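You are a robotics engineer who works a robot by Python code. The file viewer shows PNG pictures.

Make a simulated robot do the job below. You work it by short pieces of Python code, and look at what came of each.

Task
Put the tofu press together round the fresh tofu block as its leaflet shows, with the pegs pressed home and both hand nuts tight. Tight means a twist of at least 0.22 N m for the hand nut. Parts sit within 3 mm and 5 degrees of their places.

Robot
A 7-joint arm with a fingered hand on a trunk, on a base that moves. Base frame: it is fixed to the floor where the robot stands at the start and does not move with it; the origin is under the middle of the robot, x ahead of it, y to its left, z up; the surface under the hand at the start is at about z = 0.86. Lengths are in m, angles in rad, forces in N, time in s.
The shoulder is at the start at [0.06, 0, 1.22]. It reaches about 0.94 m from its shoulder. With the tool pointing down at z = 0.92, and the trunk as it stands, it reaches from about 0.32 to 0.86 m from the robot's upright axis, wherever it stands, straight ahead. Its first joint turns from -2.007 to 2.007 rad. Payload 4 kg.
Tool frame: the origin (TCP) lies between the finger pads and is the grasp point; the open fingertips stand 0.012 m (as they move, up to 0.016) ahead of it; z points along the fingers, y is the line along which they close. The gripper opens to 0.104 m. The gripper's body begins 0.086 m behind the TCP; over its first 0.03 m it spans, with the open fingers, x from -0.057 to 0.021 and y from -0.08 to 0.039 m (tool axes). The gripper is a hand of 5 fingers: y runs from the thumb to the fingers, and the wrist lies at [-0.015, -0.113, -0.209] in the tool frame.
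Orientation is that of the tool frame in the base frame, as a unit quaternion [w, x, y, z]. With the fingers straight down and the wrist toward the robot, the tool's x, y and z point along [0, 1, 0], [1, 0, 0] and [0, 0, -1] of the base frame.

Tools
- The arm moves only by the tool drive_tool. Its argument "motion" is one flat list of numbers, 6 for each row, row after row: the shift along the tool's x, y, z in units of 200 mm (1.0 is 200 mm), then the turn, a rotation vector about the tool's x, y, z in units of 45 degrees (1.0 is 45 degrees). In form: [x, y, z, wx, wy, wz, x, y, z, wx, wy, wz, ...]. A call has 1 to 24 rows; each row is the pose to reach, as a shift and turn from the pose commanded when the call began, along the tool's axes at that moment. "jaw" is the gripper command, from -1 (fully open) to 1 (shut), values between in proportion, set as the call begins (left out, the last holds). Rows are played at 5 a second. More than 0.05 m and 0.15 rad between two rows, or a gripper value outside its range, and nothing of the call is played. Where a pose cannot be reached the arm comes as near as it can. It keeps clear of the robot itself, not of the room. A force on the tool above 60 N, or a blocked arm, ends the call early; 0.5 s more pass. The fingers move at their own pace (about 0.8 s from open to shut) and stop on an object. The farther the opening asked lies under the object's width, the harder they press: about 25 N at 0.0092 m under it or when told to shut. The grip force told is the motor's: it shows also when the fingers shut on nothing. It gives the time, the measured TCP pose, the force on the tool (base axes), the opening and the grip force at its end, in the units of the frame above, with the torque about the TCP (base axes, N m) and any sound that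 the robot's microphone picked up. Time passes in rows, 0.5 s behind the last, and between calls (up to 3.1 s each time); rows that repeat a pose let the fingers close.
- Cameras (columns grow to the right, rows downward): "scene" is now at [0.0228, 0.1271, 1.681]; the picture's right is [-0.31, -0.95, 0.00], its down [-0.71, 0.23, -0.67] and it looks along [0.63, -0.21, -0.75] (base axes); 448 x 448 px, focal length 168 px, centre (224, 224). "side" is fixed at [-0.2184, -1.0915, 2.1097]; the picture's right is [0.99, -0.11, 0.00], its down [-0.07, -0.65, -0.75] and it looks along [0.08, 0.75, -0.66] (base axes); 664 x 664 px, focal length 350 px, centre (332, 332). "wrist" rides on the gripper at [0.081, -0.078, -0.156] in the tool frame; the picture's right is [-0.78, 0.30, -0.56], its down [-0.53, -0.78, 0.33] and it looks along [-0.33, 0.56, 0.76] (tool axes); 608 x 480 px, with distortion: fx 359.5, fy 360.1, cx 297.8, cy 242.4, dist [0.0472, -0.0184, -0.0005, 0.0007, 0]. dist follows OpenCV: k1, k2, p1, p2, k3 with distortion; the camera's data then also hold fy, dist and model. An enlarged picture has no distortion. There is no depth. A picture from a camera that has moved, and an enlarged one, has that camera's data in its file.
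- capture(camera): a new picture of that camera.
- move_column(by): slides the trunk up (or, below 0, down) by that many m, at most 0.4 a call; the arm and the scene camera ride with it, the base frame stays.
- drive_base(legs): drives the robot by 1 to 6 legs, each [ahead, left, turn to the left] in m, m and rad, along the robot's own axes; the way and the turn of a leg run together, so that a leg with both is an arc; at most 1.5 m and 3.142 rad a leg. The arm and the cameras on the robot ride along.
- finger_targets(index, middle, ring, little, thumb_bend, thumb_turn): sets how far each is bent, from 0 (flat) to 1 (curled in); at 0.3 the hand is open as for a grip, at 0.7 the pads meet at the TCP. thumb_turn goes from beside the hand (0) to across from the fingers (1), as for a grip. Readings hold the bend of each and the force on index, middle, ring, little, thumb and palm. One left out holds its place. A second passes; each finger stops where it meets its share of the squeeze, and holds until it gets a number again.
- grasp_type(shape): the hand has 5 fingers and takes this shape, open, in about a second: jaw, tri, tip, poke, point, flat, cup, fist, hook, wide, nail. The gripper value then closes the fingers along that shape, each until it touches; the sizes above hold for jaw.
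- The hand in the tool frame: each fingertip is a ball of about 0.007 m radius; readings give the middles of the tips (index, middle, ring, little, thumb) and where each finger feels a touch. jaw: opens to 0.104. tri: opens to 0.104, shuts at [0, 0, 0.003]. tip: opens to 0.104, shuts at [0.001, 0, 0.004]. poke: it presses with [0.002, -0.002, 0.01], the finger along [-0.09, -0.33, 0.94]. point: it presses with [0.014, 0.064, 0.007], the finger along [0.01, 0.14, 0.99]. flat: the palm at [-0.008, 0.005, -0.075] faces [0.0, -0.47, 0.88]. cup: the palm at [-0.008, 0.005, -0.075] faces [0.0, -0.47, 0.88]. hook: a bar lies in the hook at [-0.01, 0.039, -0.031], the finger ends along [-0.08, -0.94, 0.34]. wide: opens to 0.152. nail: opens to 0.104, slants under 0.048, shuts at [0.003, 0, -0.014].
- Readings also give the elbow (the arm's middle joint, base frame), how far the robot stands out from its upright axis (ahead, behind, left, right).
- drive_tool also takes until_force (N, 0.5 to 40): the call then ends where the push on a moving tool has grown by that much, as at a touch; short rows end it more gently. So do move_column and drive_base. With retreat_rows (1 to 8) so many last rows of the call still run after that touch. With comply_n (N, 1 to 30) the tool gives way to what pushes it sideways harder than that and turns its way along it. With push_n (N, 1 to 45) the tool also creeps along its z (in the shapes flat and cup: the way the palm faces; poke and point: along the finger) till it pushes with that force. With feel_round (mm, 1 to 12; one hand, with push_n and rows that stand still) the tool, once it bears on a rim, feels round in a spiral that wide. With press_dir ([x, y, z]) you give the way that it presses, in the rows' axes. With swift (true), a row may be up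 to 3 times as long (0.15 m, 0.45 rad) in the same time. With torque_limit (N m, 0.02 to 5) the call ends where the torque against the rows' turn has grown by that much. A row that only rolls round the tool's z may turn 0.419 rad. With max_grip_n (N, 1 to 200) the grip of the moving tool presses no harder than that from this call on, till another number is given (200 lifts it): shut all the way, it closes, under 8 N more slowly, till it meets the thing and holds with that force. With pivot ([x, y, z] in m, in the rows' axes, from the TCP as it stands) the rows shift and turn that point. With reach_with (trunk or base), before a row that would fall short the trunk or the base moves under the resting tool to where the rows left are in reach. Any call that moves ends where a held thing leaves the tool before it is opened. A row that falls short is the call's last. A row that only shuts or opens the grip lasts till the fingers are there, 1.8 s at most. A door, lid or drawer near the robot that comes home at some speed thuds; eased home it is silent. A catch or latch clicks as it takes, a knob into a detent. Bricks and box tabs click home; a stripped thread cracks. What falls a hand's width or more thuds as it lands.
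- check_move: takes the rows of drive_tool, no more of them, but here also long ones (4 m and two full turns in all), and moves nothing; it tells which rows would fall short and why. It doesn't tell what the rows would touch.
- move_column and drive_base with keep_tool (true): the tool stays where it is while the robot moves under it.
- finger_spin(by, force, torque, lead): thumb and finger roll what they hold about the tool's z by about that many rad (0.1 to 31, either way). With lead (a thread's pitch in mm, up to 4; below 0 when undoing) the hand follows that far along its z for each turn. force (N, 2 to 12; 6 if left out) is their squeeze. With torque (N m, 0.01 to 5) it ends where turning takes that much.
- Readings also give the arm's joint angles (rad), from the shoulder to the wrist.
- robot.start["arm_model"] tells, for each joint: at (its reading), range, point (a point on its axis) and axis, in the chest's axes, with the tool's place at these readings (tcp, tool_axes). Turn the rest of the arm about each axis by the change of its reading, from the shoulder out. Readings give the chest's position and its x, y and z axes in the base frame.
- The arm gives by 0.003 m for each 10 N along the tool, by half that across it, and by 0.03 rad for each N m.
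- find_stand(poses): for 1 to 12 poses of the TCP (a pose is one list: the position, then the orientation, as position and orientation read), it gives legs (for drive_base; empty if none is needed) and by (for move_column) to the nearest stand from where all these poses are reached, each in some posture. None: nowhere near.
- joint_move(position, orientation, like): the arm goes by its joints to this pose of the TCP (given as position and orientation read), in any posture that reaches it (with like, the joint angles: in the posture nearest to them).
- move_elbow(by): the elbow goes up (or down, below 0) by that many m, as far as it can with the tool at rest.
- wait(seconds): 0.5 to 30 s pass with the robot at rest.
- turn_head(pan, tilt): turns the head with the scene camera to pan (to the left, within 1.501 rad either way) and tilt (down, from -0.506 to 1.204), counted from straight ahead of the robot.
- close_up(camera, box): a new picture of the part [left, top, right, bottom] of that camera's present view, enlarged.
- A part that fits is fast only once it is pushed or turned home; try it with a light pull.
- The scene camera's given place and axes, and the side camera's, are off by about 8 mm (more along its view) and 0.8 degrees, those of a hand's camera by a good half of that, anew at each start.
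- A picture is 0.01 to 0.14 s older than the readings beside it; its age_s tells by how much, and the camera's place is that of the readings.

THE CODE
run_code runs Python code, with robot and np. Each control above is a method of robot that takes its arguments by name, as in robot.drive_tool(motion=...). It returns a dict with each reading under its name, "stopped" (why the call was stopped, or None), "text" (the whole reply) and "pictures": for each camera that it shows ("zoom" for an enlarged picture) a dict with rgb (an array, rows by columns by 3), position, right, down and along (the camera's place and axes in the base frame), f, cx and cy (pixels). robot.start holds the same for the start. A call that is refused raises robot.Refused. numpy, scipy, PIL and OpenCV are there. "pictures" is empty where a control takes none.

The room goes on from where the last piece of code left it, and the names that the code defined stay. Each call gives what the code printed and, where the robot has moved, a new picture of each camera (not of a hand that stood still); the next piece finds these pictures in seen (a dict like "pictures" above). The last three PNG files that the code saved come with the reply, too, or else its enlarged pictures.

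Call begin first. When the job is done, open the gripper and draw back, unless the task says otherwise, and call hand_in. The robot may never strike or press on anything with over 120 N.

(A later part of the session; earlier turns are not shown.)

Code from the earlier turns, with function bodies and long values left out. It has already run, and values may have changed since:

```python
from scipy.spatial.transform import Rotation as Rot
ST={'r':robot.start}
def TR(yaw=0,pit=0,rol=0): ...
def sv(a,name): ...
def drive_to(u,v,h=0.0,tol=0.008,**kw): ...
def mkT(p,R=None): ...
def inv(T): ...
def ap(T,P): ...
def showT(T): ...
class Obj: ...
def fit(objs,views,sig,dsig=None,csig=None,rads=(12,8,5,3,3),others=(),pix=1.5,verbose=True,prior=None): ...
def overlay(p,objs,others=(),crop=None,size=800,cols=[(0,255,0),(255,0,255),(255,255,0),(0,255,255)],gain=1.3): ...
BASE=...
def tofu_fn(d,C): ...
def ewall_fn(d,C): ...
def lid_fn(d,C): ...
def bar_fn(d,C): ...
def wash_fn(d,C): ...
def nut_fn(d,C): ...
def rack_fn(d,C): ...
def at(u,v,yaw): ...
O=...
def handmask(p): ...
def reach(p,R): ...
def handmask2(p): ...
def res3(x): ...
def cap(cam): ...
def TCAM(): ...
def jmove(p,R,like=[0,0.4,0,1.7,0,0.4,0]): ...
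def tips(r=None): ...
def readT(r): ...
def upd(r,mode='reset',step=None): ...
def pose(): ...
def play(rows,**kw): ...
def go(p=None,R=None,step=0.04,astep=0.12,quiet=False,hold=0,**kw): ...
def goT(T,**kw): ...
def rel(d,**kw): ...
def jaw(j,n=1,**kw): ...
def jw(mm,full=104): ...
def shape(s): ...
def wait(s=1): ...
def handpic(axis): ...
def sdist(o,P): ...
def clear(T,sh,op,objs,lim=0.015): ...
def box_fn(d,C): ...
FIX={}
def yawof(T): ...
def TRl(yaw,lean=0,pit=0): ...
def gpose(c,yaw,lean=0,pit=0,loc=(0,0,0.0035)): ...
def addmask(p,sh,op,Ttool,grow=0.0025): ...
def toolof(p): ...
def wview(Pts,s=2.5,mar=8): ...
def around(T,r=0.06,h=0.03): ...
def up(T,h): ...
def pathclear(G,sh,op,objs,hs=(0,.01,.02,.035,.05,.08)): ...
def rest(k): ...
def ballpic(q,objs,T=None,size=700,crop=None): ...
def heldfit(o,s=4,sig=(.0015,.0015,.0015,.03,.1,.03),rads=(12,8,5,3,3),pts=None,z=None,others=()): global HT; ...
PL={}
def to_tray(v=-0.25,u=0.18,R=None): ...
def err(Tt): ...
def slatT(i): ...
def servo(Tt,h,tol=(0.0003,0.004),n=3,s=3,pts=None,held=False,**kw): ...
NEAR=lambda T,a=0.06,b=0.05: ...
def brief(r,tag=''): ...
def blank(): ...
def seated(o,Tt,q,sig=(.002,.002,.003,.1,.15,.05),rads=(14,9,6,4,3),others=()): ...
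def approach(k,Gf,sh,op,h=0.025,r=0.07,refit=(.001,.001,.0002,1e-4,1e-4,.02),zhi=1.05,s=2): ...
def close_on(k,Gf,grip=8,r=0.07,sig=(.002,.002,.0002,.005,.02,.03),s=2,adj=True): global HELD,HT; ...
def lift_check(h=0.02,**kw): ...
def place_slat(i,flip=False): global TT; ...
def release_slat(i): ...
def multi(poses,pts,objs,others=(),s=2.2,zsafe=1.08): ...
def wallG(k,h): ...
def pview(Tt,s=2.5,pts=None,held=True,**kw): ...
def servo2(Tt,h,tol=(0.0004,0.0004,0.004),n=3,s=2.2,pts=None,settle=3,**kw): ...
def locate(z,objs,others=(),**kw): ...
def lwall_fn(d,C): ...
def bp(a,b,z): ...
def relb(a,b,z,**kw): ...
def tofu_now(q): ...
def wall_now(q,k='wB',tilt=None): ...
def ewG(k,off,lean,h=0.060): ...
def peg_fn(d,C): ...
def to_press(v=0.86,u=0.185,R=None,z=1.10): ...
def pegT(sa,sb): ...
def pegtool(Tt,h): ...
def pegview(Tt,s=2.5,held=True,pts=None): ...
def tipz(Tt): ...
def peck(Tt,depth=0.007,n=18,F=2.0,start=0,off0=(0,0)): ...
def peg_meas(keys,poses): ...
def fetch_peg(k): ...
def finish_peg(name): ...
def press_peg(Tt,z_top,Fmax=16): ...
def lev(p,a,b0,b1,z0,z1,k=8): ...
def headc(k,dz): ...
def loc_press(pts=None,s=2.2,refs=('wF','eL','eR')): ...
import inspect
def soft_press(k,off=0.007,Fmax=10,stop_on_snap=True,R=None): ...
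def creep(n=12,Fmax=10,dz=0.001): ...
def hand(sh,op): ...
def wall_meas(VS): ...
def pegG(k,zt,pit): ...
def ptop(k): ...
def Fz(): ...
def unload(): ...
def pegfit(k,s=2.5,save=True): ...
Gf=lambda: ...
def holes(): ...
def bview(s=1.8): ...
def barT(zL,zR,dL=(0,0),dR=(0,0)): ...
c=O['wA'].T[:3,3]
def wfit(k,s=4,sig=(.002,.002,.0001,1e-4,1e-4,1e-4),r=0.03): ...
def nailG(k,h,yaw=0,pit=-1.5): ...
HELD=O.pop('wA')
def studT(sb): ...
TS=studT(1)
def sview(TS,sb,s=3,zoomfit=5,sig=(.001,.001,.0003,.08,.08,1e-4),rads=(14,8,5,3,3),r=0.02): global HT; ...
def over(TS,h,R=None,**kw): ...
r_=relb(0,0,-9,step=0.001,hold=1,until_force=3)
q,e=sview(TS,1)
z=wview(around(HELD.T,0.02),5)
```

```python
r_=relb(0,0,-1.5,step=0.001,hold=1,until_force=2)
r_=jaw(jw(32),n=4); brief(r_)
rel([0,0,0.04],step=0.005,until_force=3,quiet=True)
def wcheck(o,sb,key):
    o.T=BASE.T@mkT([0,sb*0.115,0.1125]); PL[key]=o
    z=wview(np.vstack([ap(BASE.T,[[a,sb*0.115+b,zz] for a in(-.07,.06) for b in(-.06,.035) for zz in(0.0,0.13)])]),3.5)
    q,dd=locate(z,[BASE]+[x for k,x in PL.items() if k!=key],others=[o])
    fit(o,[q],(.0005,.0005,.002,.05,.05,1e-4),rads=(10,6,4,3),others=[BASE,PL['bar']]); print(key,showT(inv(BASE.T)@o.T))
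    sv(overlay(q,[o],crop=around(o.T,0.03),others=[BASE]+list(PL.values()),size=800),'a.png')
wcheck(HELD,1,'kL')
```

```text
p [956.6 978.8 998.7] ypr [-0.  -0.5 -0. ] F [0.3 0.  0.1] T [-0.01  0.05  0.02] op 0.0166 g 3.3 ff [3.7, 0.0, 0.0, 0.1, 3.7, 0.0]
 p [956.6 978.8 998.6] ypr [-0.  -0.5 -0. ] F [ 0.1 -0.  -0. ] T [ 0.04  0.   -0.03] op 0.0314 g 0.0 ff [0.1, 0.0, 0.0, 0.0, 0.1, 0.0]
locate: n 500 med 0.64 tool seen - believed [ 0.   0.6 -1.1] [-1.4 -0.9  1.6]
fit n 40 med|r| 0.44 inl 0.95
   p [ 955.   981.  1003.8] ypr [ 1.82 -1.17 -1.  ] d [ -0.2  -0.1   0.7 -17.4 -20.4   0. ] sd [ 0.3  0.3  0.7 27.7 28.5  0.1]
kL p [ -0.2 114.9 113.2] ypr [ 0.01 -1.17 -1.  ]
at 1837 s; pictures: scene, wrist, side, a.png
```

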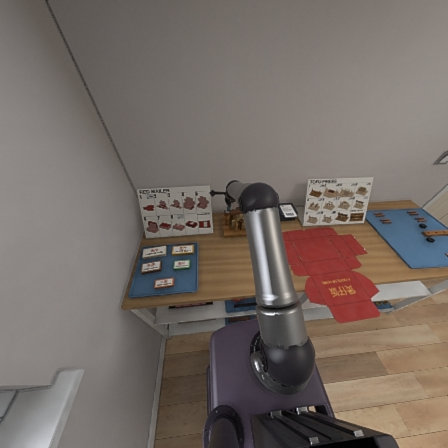

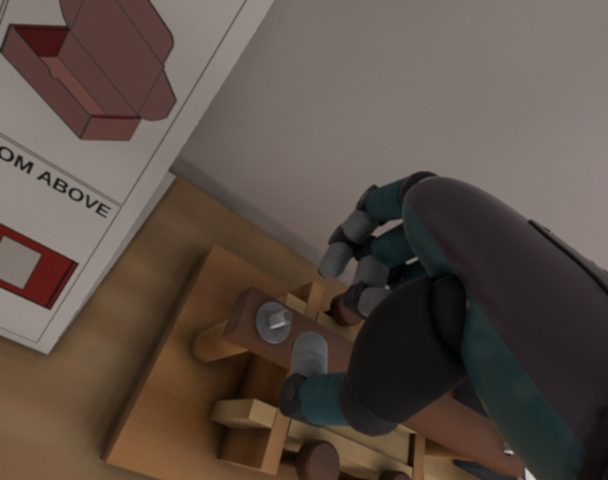

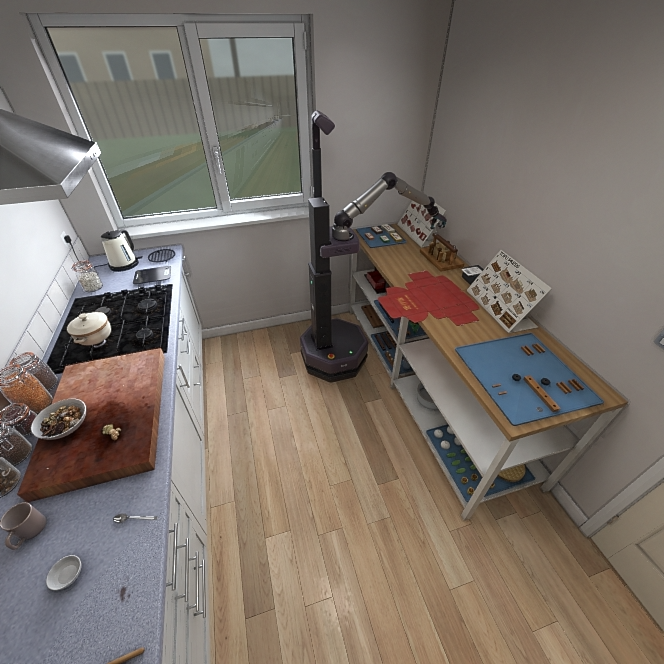

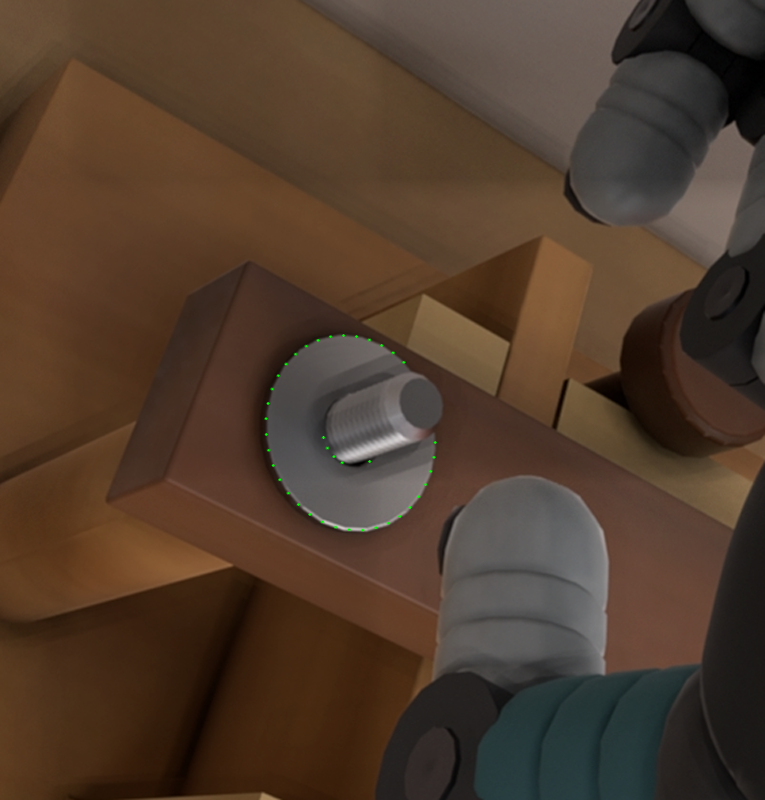

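```python
to_tray(-0.36,0.14)
for yaw in (-90,-70,-50,-30,-15,0,15,30,50,70,90):
    G=nailG('wB',0,yaw); print(yaw,pathclear(G,'nail',34,rest('wB')),reach(G[:3,3],G[:3,:3]) if abs(yaw) in(50,70) else '')
print({k:showT(o.T) for k,o in FIX.items() if k[:3]=='rim'})
```

```text
robot (array([ 0.1403, -0.3597,  1.2179]), np.float64(0.07834160661444933))
robot (array([ 0.1403, -0.3597,  1.2179]), np.float64(0.07834160661444933))
-90 {'rimR': (-8.0, [4, 41, -16], 0)} 
-70 {'rimR': (-8.9, [4, 41, -16], 0)} True
-50 {'rack': (0.6, [5, 46, -25], 0), 'rimR': (-4.1, [4, 41, -16], 0)} True
-30 {'rack': (-7.6, [5, 44, -21], 0), 'rimR': (6.2, [-11, 30, -29], 0)} 
-15 {'rack': (-10.8, [5, 44, -21], 0)} 
0 {'rack': (-11.0, [5, 44, -21], 0)} 
15 {'rack': (-8.1, [5, 44, -21], 0)} 
30 {'rack': (-3.7, [5, 46, -25], 0), 'rimR': (3.8, [2, -45, -19], 0)} 
50 {'rack': (2.6, [-27, 30, -35], 0), 'rimR': (-7.7, [2, -45, -19], 0)} True
70 {'rack': (4.1, [-27, 30, -35], 0), 'rimR': (-8.1, [2, -45, -19], 0)} True
90 {'rimR': (-7.2, [2, -45, -19], 0)} 
{'rimF': 'p [ 546.9 -200.   865.7] ypr [-1.8  0.   0. ]', 'rimB': 'p [ 996.9 -200.   865.7] ypr [-1.8  0.   0. ]', 'rimR': 'p [ 771.9 -452.   865.7] ypr [88.2  0.   0. ]', 'rimL': 'p [771.9  22.  865.7] ypr [88.2  0.   0. ]'}
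at 1847 s; pictures: scene, wrist, side
```

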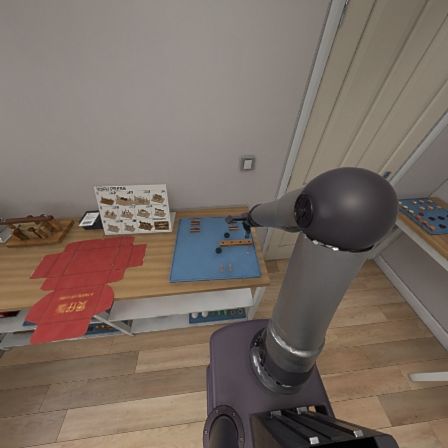

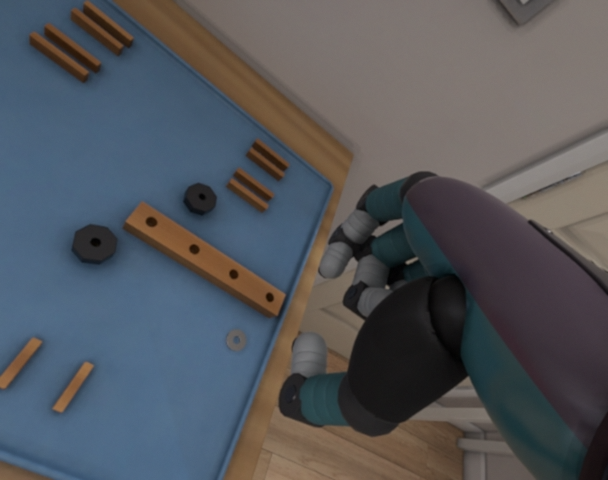

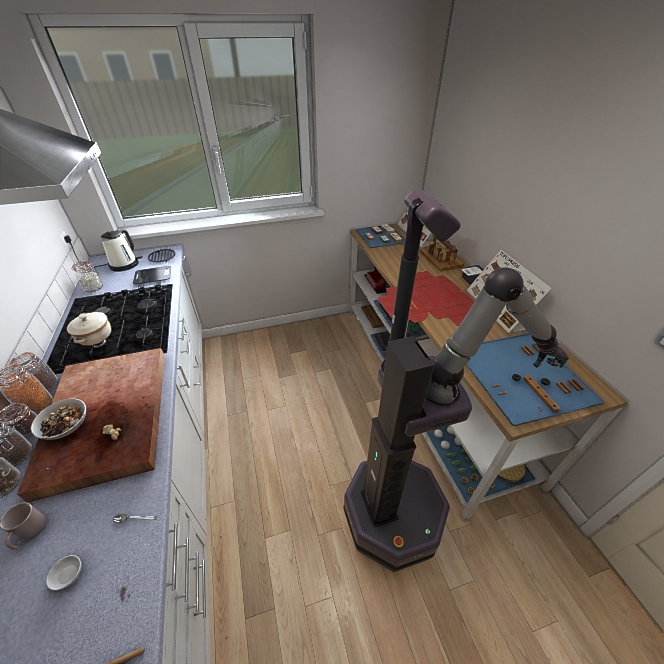

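```python
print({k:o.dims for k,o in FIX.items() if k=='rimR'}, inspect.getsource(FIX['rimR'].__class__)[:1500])
for yaw in (20,25,30,35,40,45,-35,-40,-45):
    G=nailG('wB',0,yaw); print(yaw,pathclear(G,'nail',23,rest('wB')))
c=O['wB'].T[:3,3]
go([c[0],c[1],1.0],TR(35,-1.5),jaw=jw(24),hold=1,quiet=True); go([c[0],c[1],0.92],step=0.02,hold=1,until_force=3)
z=wview(around(O['wB'].T,0.11),2.5); q,dd=locate(z,[O['rack'],O['wB'],O['nA'],O['nB']])
sv(overlay(q,[O['wB'],O['rack'],FIX['rimR']],size=1100),'a.png'); print(ST['r']['fingertips'])
```

```text
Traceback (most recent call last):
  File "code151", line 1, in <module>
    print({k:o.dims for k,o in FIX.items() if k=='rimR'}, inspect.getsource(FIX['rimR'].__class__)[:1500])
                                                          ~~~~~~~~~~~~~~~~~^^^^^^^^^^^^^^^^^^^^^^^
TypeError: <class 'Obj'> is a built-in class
at 1847 s; pictures: none, as the robot has not moved
```

```python
print(vars(FIX['rimR']).keys(), FIX['rimR'].dims); Pg=FIX['rimR'].geo(np.array([0.7,-0.3,1.2]))[0]; print(Pg.min(0),Pg.max(0))
for yaw in (20,25,30,35,40,45,-35,-40,-45):
    G=nailG('wB',0,yaw); print(yaw,pathclear(G,'nail',23,rest('wB')))
c=O['wB'].T[:3,3]
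go([c[0],c[1],1.0],TR(35,-1.5),jaw=jw(24),hold=1,quiet=True); go([c[0],c[1],0.92],step=0.02,hold=1,until_force=3)
z=wview(around(O['wB'].T,0.11),2.5); q,dd=locate(z,[O['rack'],O['wB'],O['nA'],O['nB']])
sv(overlay(q,[O['wB'],O['rack'],FIX['rimR']],size=1100),'a.png'); print(ST['r']['fingertips'])
```

```text
dict_keys(['fn', 'dims', 'T']) {'x': 0.008, 'y': 0.46, 'z': 0.012}
[ 0.5419 -0.4633  0.8657] [ 1.0019 -0.4408  0.8777]
20 {'rack': (-3.1, [5, 41, -25], 0)}
25 {'rack': (-1.4, [5, 41, -25], 0)}
30 {'rack': (0.7, [5, 41, -25], 0), 'rimR': (6.7, [2, -40, -19], 0)}
35 {'rack': (2.5, [-27, 30, -35], 0), 'rimR': (3.9, [2, -40, -19], 0)}
40 {'rack': (2.5, [-27, 30, -35], 0), 'rimR': (1.3, [2, -40, -19], 0)}
45 {'rack': (2.5, [-27, 30, -35], 0), 'rimR': (-1.2, [2, -40, -19], 0)}
-35 {'rack': (-3.2, [5, 41, -25], 0), 'rimR': (5.2, [-11, 30, -29], 0)}
-40 {'rack': (-1.5, [5, 41, -25], 0), 'rimR': (4.5, [-11, 30, -29], 0)}
-45 {'rack': (0.5, [5, 41, -25], 0), 'rimR': (2.0, [5, 38, -21], 0)}
 p [ 705.  -410.6  919.6] ypr [34.7 -1.6  0.4] F [ 1.   0.7 -0.3] T [-0.02  0.    0.03] op 0.0236 g 0.1 ff [0.0, 0.1, 0.1, 0.0, 0.1, 0.1]
locate: n 230 med 0.31 tool seen - believed [ 0.8  0.4 -0.3] [-0.1 -0.9  0.3]
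[[0.0034, 0.0194, -0.0142], [-0.0081, -0.0045, -0.0467], [-0.0249, -0.0069, -0.0555], [-0.0367, -0.0079, -0.0624], [0.002, -0.0206, -0.0149]]
at 1854 s; pictures: scene, wrist, side, a.png
```

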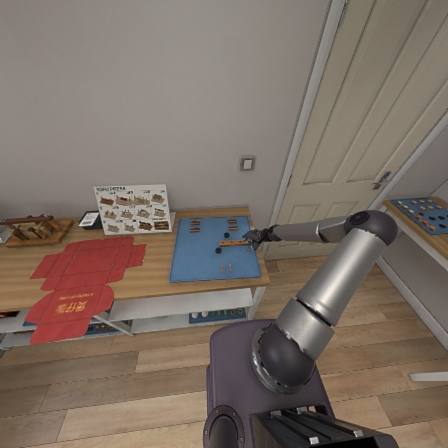

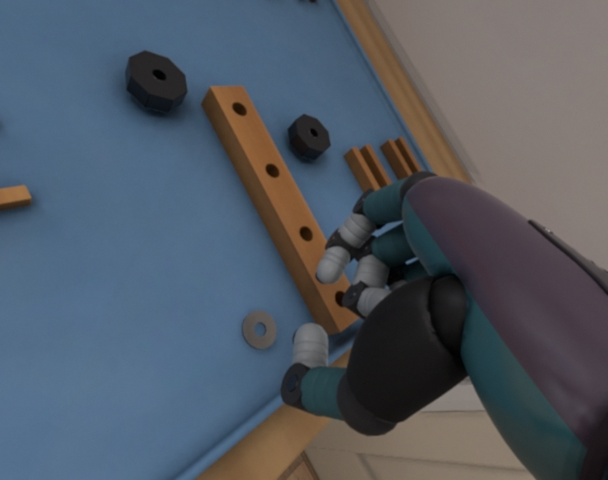

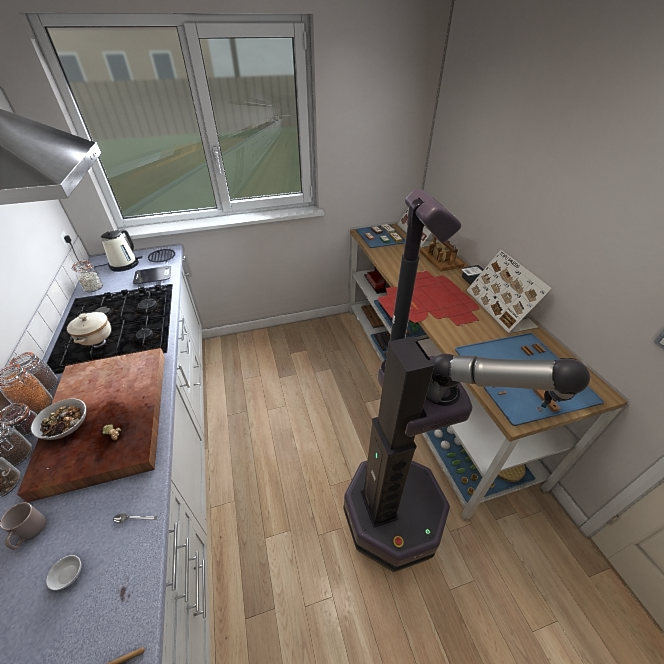

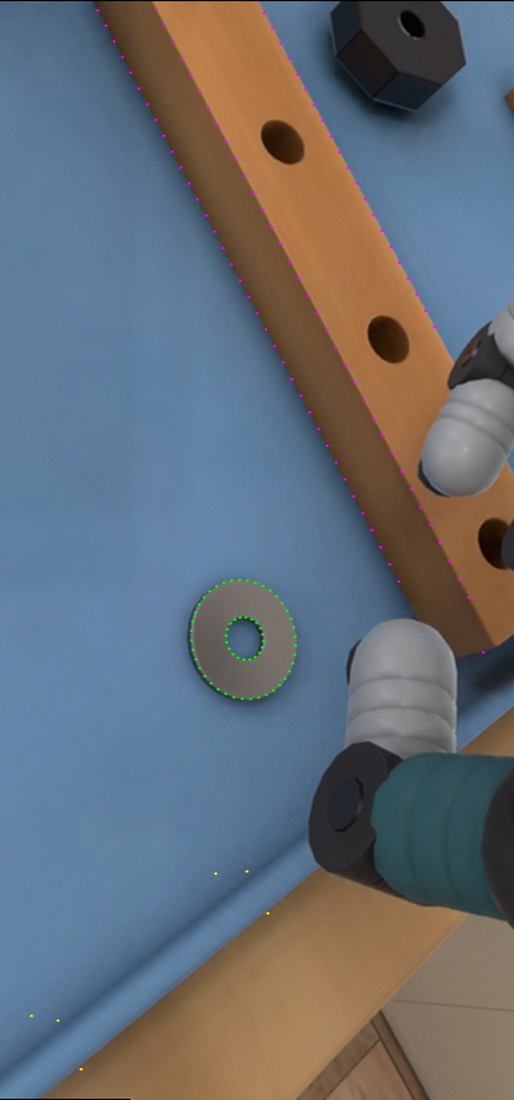

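```python
print(ST['r']['elbow']); r_=upd(robot.move_elbow(by=0.15)); print(r_['elbow'],r_['joint angles'])
NL=np.array([0.0015,-0.0018,-0.0055])
r_=goT(nailG('wB',0.028,38,-0.7),step=0.01,hold=1,until_force=2.5); z=wfit('wB')
r_=goT(nailG('wB',0.012,38,-0.7),step=0.003,hold=1,until_force=2); z=wfit('wB')
if not r_['stopped']:
    r_=goT(nailG('wB',0.004,38,-0.7),step=0.0015,hold=1,until_force=2); z=wfit('wB')
z=wview(around(O['wB'].T,0.06),3); sv(z['rgb'],'a.png'); print(r_.get('touch'),r_['elbow'])
```

```text
[0.4913, -0.5224, 1.3795]
[0.5268, -0.3676, 1.4392] [0.342, 0.895, 0.04, 1.761, 1.491, 0.499, -2.293]
 p [ 706.7 -410.3  886.1] ypr [38.4 -0.7 -0.2] F [0.5 0.2 0.5] T [-0.    0.05 -0.01] op 0.0236 g 0.0 ff [0.1, 0.0, 0.0, 0.0, 0.0, 0.0]
wB in tool [ 0.91 -3.1  21.8 ] world [ 703.8 -412.2  865.3]
 p [ 707.  -413.6  872.6] ypr [38.4 -0.7 -0.2] F [-0.1  1.1  0.5] T [ 0.01 -0.01 -0.01] op 0.0236 g 0.1 ff [0.0, 0.0, 0.1, 0.0, 0.0, 0.1]
wB in tool [ 2.23 -1.84  7.04] world [ 703.8 -412.   865.3]
 p [ 706.  -411.7  865.1] ypr [37.9 -0.7 -0.2] F [-0.4  0.1 -0.3] T [-0.02 -0.01 -0.04] op 0.0236 g 0.1 ff [0.0, 0.0, 0.1, 0.1, 0.0, 0.0]
wB in tool [ 1.3  -2.07 -0.85] world [ 703.7 -412.2  865.3]
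None [0.5546, -0.3713, 1.3947]
at 1862 s; pictures: scene, wrist, side, a.png
```

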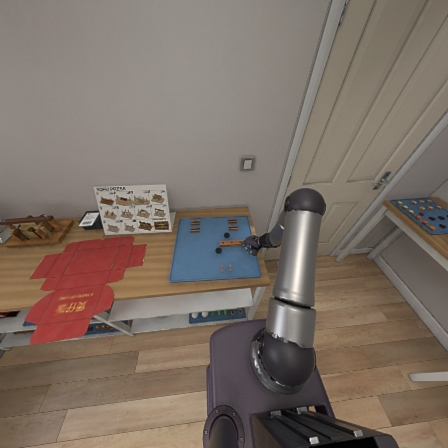

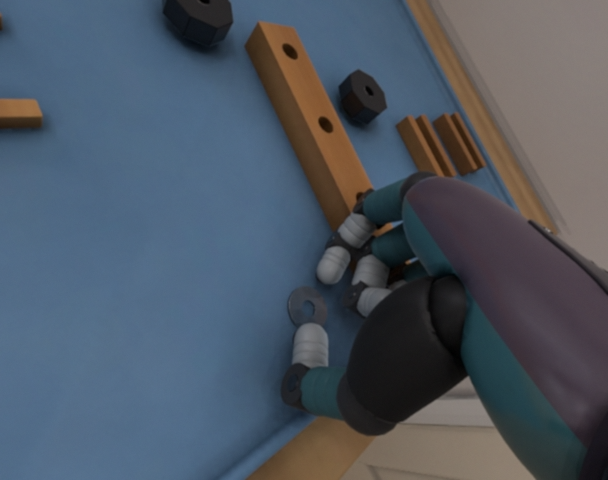

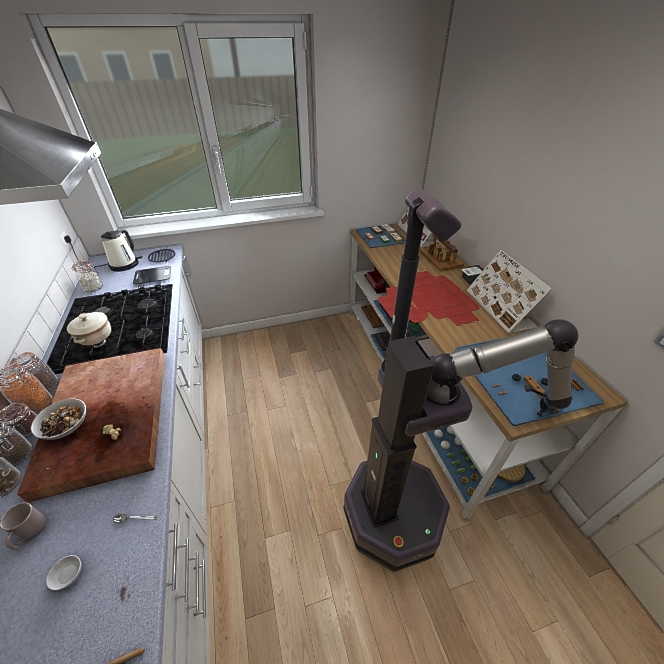

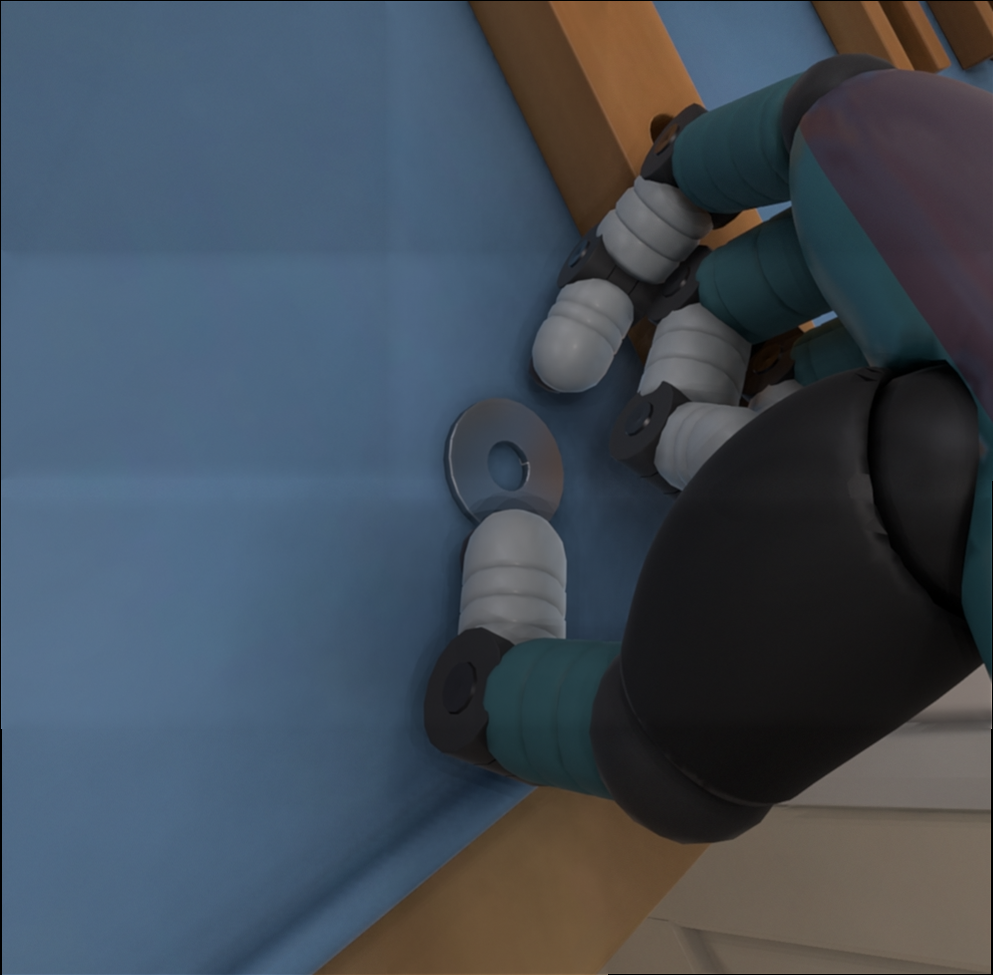

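```python
r_=goT(nailG('wB',-0.004,38,-0.7),step=0.0006,hold=1,until_force=2); z=wfit('wB')
r_=play([np.zeros(6)]*4,push_n=3); brief(r_); print(r_.get('touch'),r_['fingertips']); z=wfit('wB')
sv(overlay(z,[O['wB']],crop=around(O['wB'].T,0.03),size=800),'a.png')
```

```text
p [ 707.2 -412.6  858.7] ypr [37.9 -0.7 -0.1] F [ 0.4 -0.9  0.5] T [ 0.04 -0.03  0.03] op 0.0248 g 0.1 ff [0.2, 0.1, 0.0, 0.0, 0.0, 0.1]
    >> stopped in row 12: the force on the tool changed by as much as was asked
wB in tool [ 2.26 -2.44 -6.65] world [ 703.8 -412.3  865.3]
 p [ 707.3 -412.4  858.5] ypr [37.9 -0.7 -0.2] F [-0.4 -0.6  2.2] T [-0.02  0.07  0.02] op 0.024 g 0.1 ff [1.4, 0.0, 0.0, 0.1, 2.6, 0.0]
[[0.0068, 0.0147, -0.0065], None, None, None, [0.0013, -0.0216, -0.007]] [[0.0034, 0.0194, -0.0142], [-0.0081, -0.0045, -0.0467], [-0.0249, -0.0069, -0.0555], [-0.0367, -0.0079, -0.0624], [0.0023, -0.0205, -0.0147]]
wB in tool [ 2.26 -2.64 -6.86] world [ 703.8 -412.3  865.3]
at 1866 s; pictures: scene, wrist, side, a.png
```

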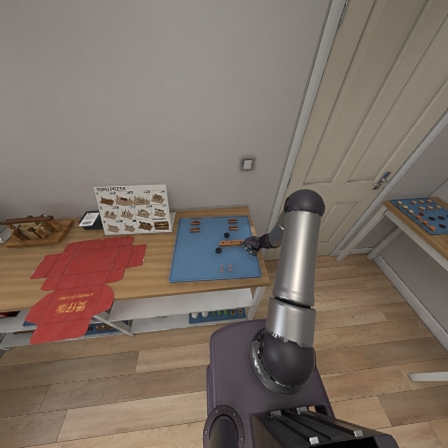

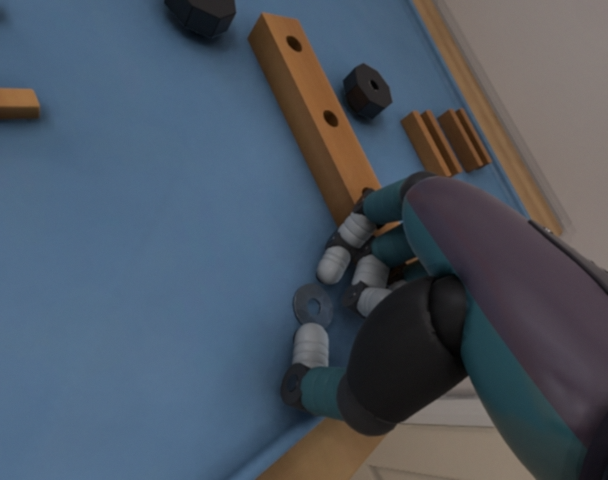

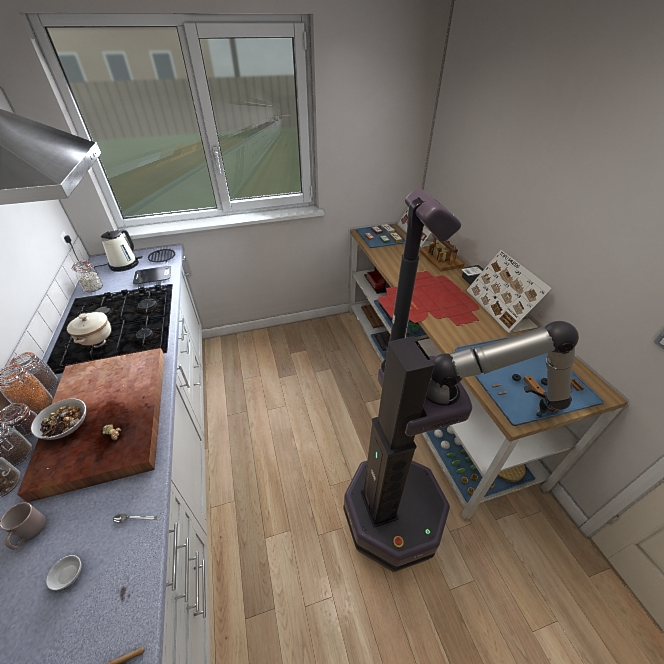

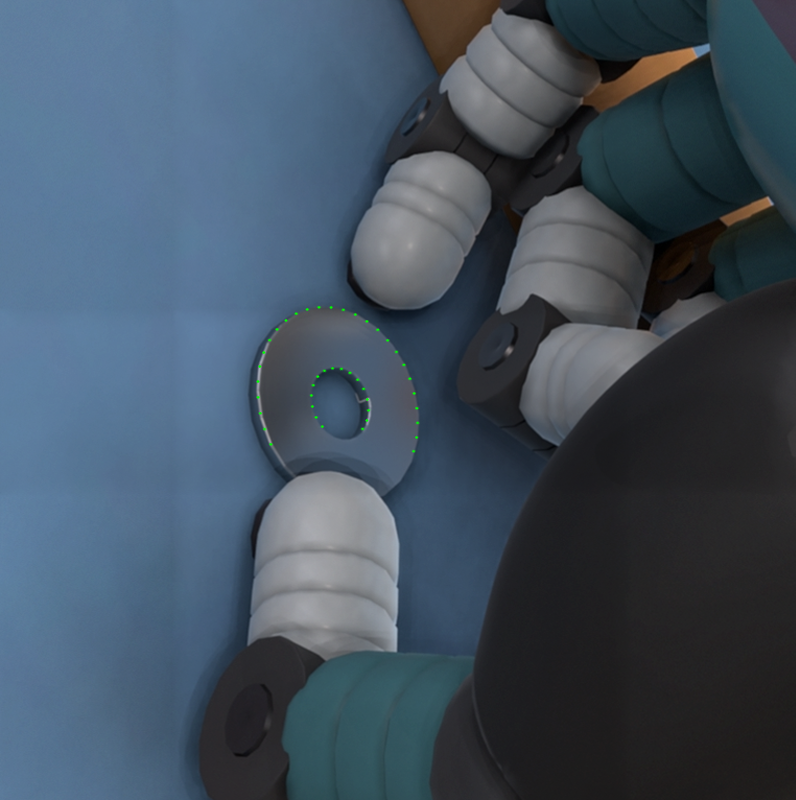

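```python
r_=play([np.zeros(6)]*8,jaw=1.0,max_grip_n=5,push_n=3); brief(r_); print(r_.get('touch'),r_['fingertips'])
HELD=O.pop('wB'); HT=mkT([0.0017,-0.002,-0.0057],Rot.from_euler('x',180,degrees=True).as_matrix())
r_=rel([0,0,0.016],step=0.008,hold=3); print(r_.get('touch'),r_['fingertips'])
HELD.T=ST['E']@HT
z=wview(around(HELD.T,0.025),5)
fit(HELD,[z],(.002,.002,.0005,.15,.15,1e-4),rads=(18,12,8,5,3,3)); HT=inv(toolof(z))@HELD.T; print(showT(HT))
sv(overlay(z,[HELD],crop=around(HELD.T,0.025),size=800),'a.png')
```

```text
p [ 707.4 -412.2  858.5] ypr [37.9 -0.7 -0.2] F [-0.3 -0.1  3.4] T [0.03 0.   0.02] op 0.0174 g 5.0 ff [6.1, 0.0, 0.0, 0.1, 5.9, 0.1]
[[0.004, 0.0116, -0.0071], None, None, None, [0.0013, -0.0116, -0.008]] [[0.0021, 0.016, -0.0141], [-0.0083, -0.0028, -0.0575], [-0.0251, -0.0059, -0.0641], [-0.0366, -0.0062, -0.0687], [0.0016, -0.0168, -0.0153]]
 p [ 707.  -412.   873.9] ypr [37.9 -0.6 -0.2] F [-0.1 -0.2  0.2] T [-0.01  0.01  0.  ] op 0.0167 g 3.3 ff [2.9, 0.1, 0.1, 0.0, 2.8, 0.0]
[[0.0032, 0.011, -0.0065], None, None, None, [0.0007, -0.011, -0.0062]] [[0.0028, 0.0157, -0.0134], [-0.0086, -0.003, -0.054], [-0.0252, -0.0066, -0.0625], [-0.0353, -0.0078, -0.0669], [0.0032, -0.0167, -0.0152]]
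fit n 30 med|r| 0.41 inl 0.80
   p [ 703.7 -409.9  879.8] ypr [127.9   -0.54   1.33] d [  2.1  -0.7  -0.1  34.2 -12.8  -0. ] sd [ 0.3  0.3  0.5 32.2 22.6  0.1]
p [ 3.5 -1.6 -6.4] ypr [  -0.      0.73 -178.03]
at 1869 s; pictures: scene, wrist, side, a.png
```

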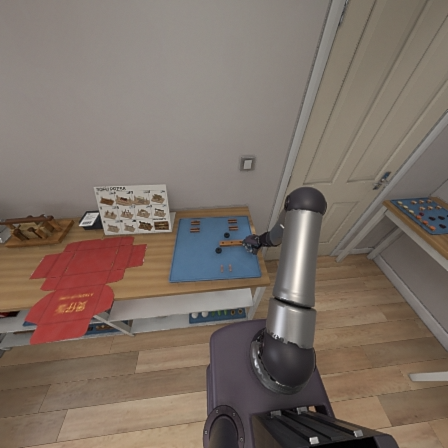

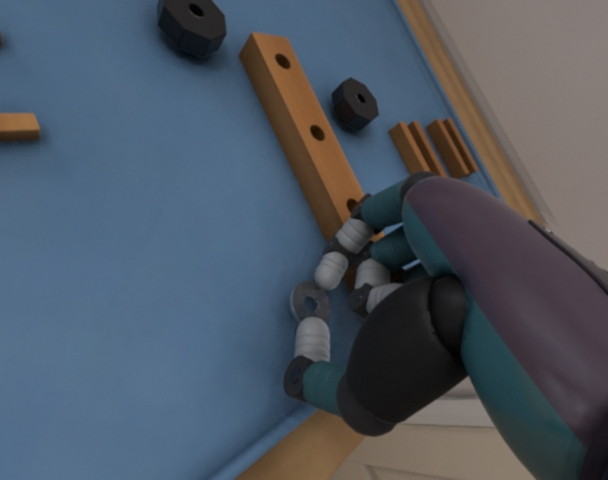

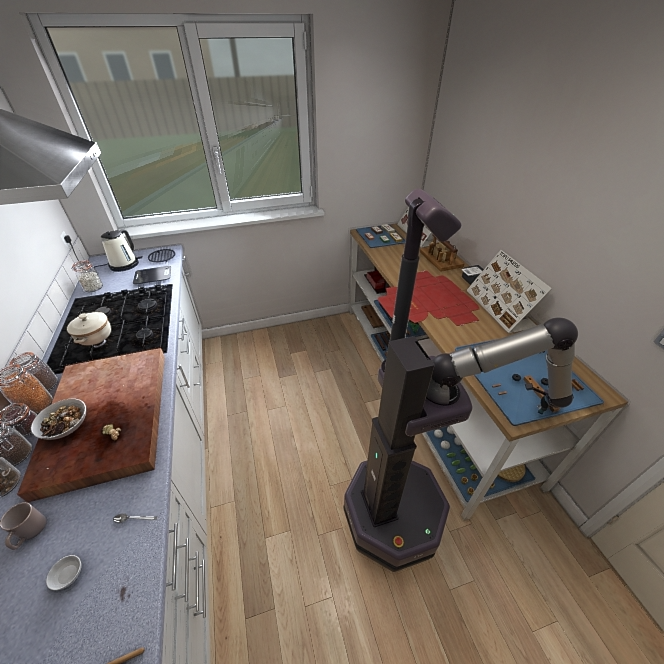

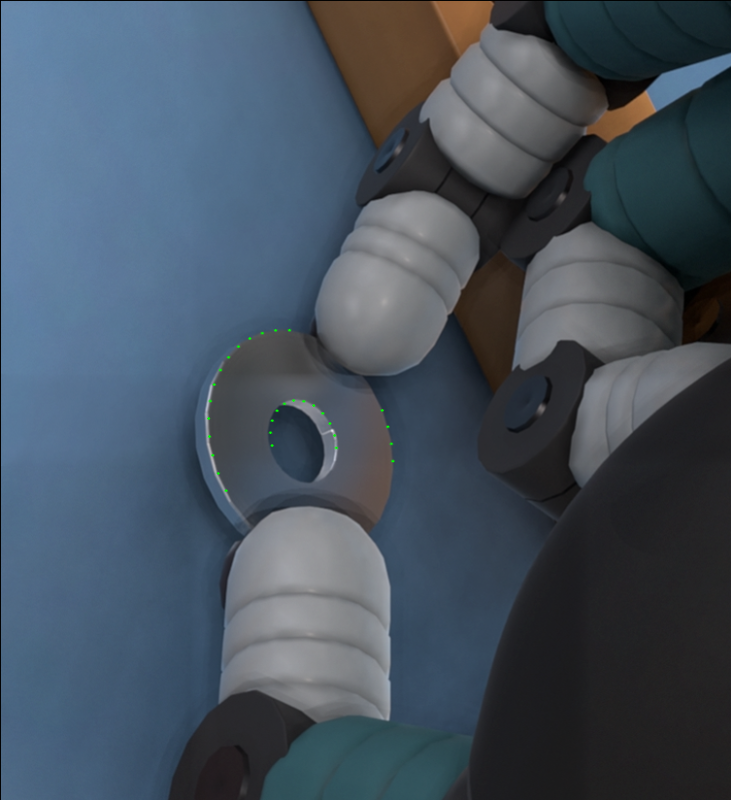

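```python
def hfit():
    global HT
    HELD.T=ST['E']@HT; z=wview(around(HELD.T,0.025),5); HELD.T=toolof(z)@HT
    fit(HELD,[z],(.002,.002,.0003,.1,.1,1e-4),rads=(14,8,5,3,3),verbose=False); HT=inv(toolof(z))@HELD.T; print(showT(HT),ST['r'].get('touch'),ST['r']['finger forces']); return z
for i in range(3):
    wait(4); z=hfit()
sv(overlay(z,[HELD],crop=around(HELD.T,0.025),size=800),'a.png')
```

```text
p [ 3.5 -1.6 -6.4] ypr [  -0.      0.74 -178.01] [[0.003, 0.0111, -0.0072], None, None, None, [0.0019, -0.0123, -0.0068]] [3.0, 0.1, 0.0, 0.0, 3.0, 0.0]
p [ 3.5 -1.6 -6.4] ypr [  -0.      0.73 -178.01] [[0.0038, 0.011, -0.0066], None, None, None, [0.0015, -0.0118, -0.0074]] [3.0, 0.0, 0.1, 0.0, 2.9, 0.0]
p [ 3.5 -1.6 -6.4] ypr [  -0.      0.74 -178.02] [[0.0028, 0.0107, -0.0077], None, None, None, [0.0016, -0.0124, -0.0071]] [3.0, 0.1, 0.0, 0.0, 2.9, 0.1]
at 1881 s; pictures: scene, wrist, side, a.png
```

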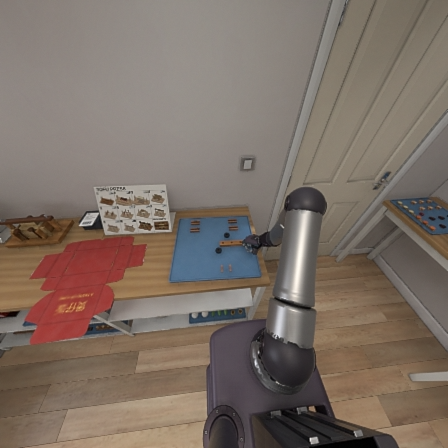

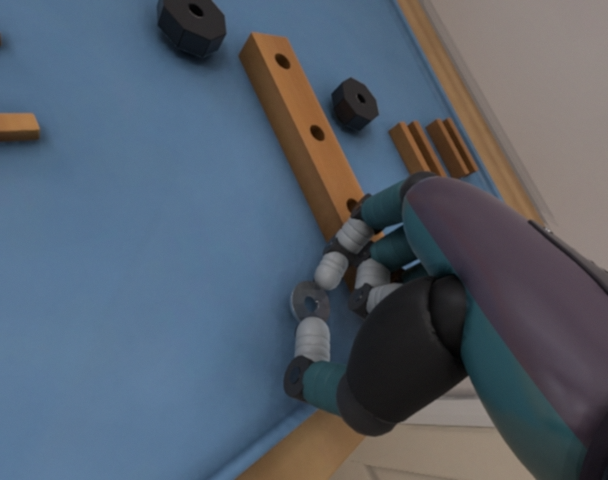

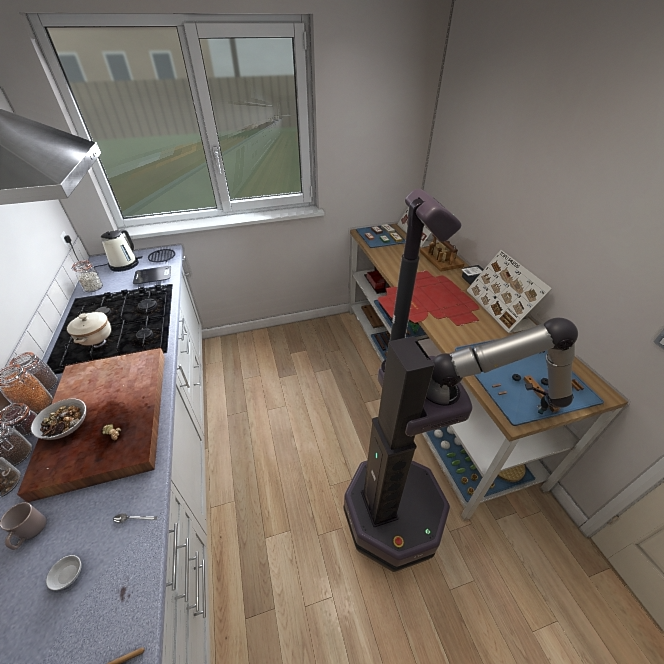

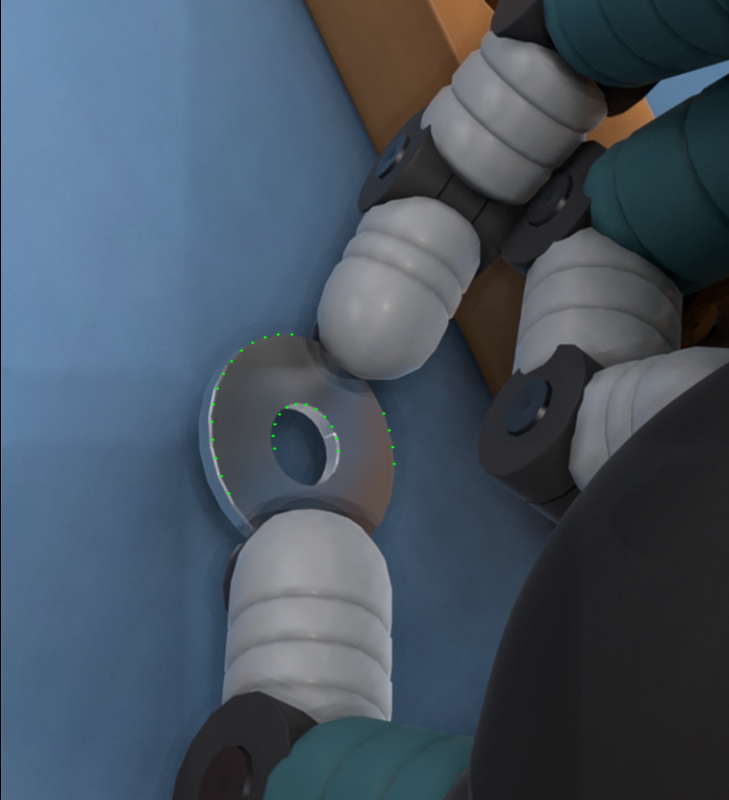

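```python
rel([0,0,0.05],step=0.008,quiet=True)
go([0.70,-0.33,0.99],TR(15,-0.7),step=0.015,astep=0.04,quiet=True); print(ST['r']['joint angles'],ST['r']['elbow'])
go([0.68,-0.36,1.085],TR(0,-0.7),step=0.015,astep=0.04,quiet=True); print(ST['r']['joint angles'],ST['r']['elbow']); z=hfit()
drive_to(0.155,0.79,tol=0.02); drive_to(0.188,0.79,tol=0.005); z=hfit(); print(ST['r']['joint angles'],ST['r']['elbow'])
TS=studT(-1); R_=TR(0,-0.7); p=TS[:3,3]+[0,0,0.04]-R_@HT[:3,3]
print(reach(p,R_))
```

```text
[0.082, 0.648, 0.045, 1.946, 2.028, 0.185, -2.299] [0.4698, -0.301, 1.498]
[0.511, 0.41, 0.545, 2.019, 2.14, -0.188, -2.279] [0.3907, -0.3658, 1.5383]
p [ 3.7 -1.6 -6.4] ypr [  -0.01    0.54 -177.41] [[0.0023, 0.0115, -0.0064], None, None, None, [0.0007, -0.0122, -0.0062]] [3.0, 0.0, 0.0, 0.0, 2.7, 0.0]
robot (array([0.1548, 0.7895, 1.2192]), np.float64(-0.03749223962654291))
robot (array([0.1899, 0.7884, 1.2175]), np.float64(-0.03749223962654291))
p [ 3.7 -1.7 -6.4] ypr [  -0.03    0.14 -177.55] [[0.0025, 0.0107, -0.0072], None, None, None, [0.0007, -0.0122, -0.007]] [2.8, 0.0, 0.1, 0.0, 2.8, 0.0]
[0.513, 0.41, 0.548, 2.018, 2.142, -0.19, -2.283] [0.2378, 0.7725, 1.5414]
True
at 1896 s; pictures: scene, wrist, side, 2934_zoom.png, 2935_zoom.png, 2936_zoom.png
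```

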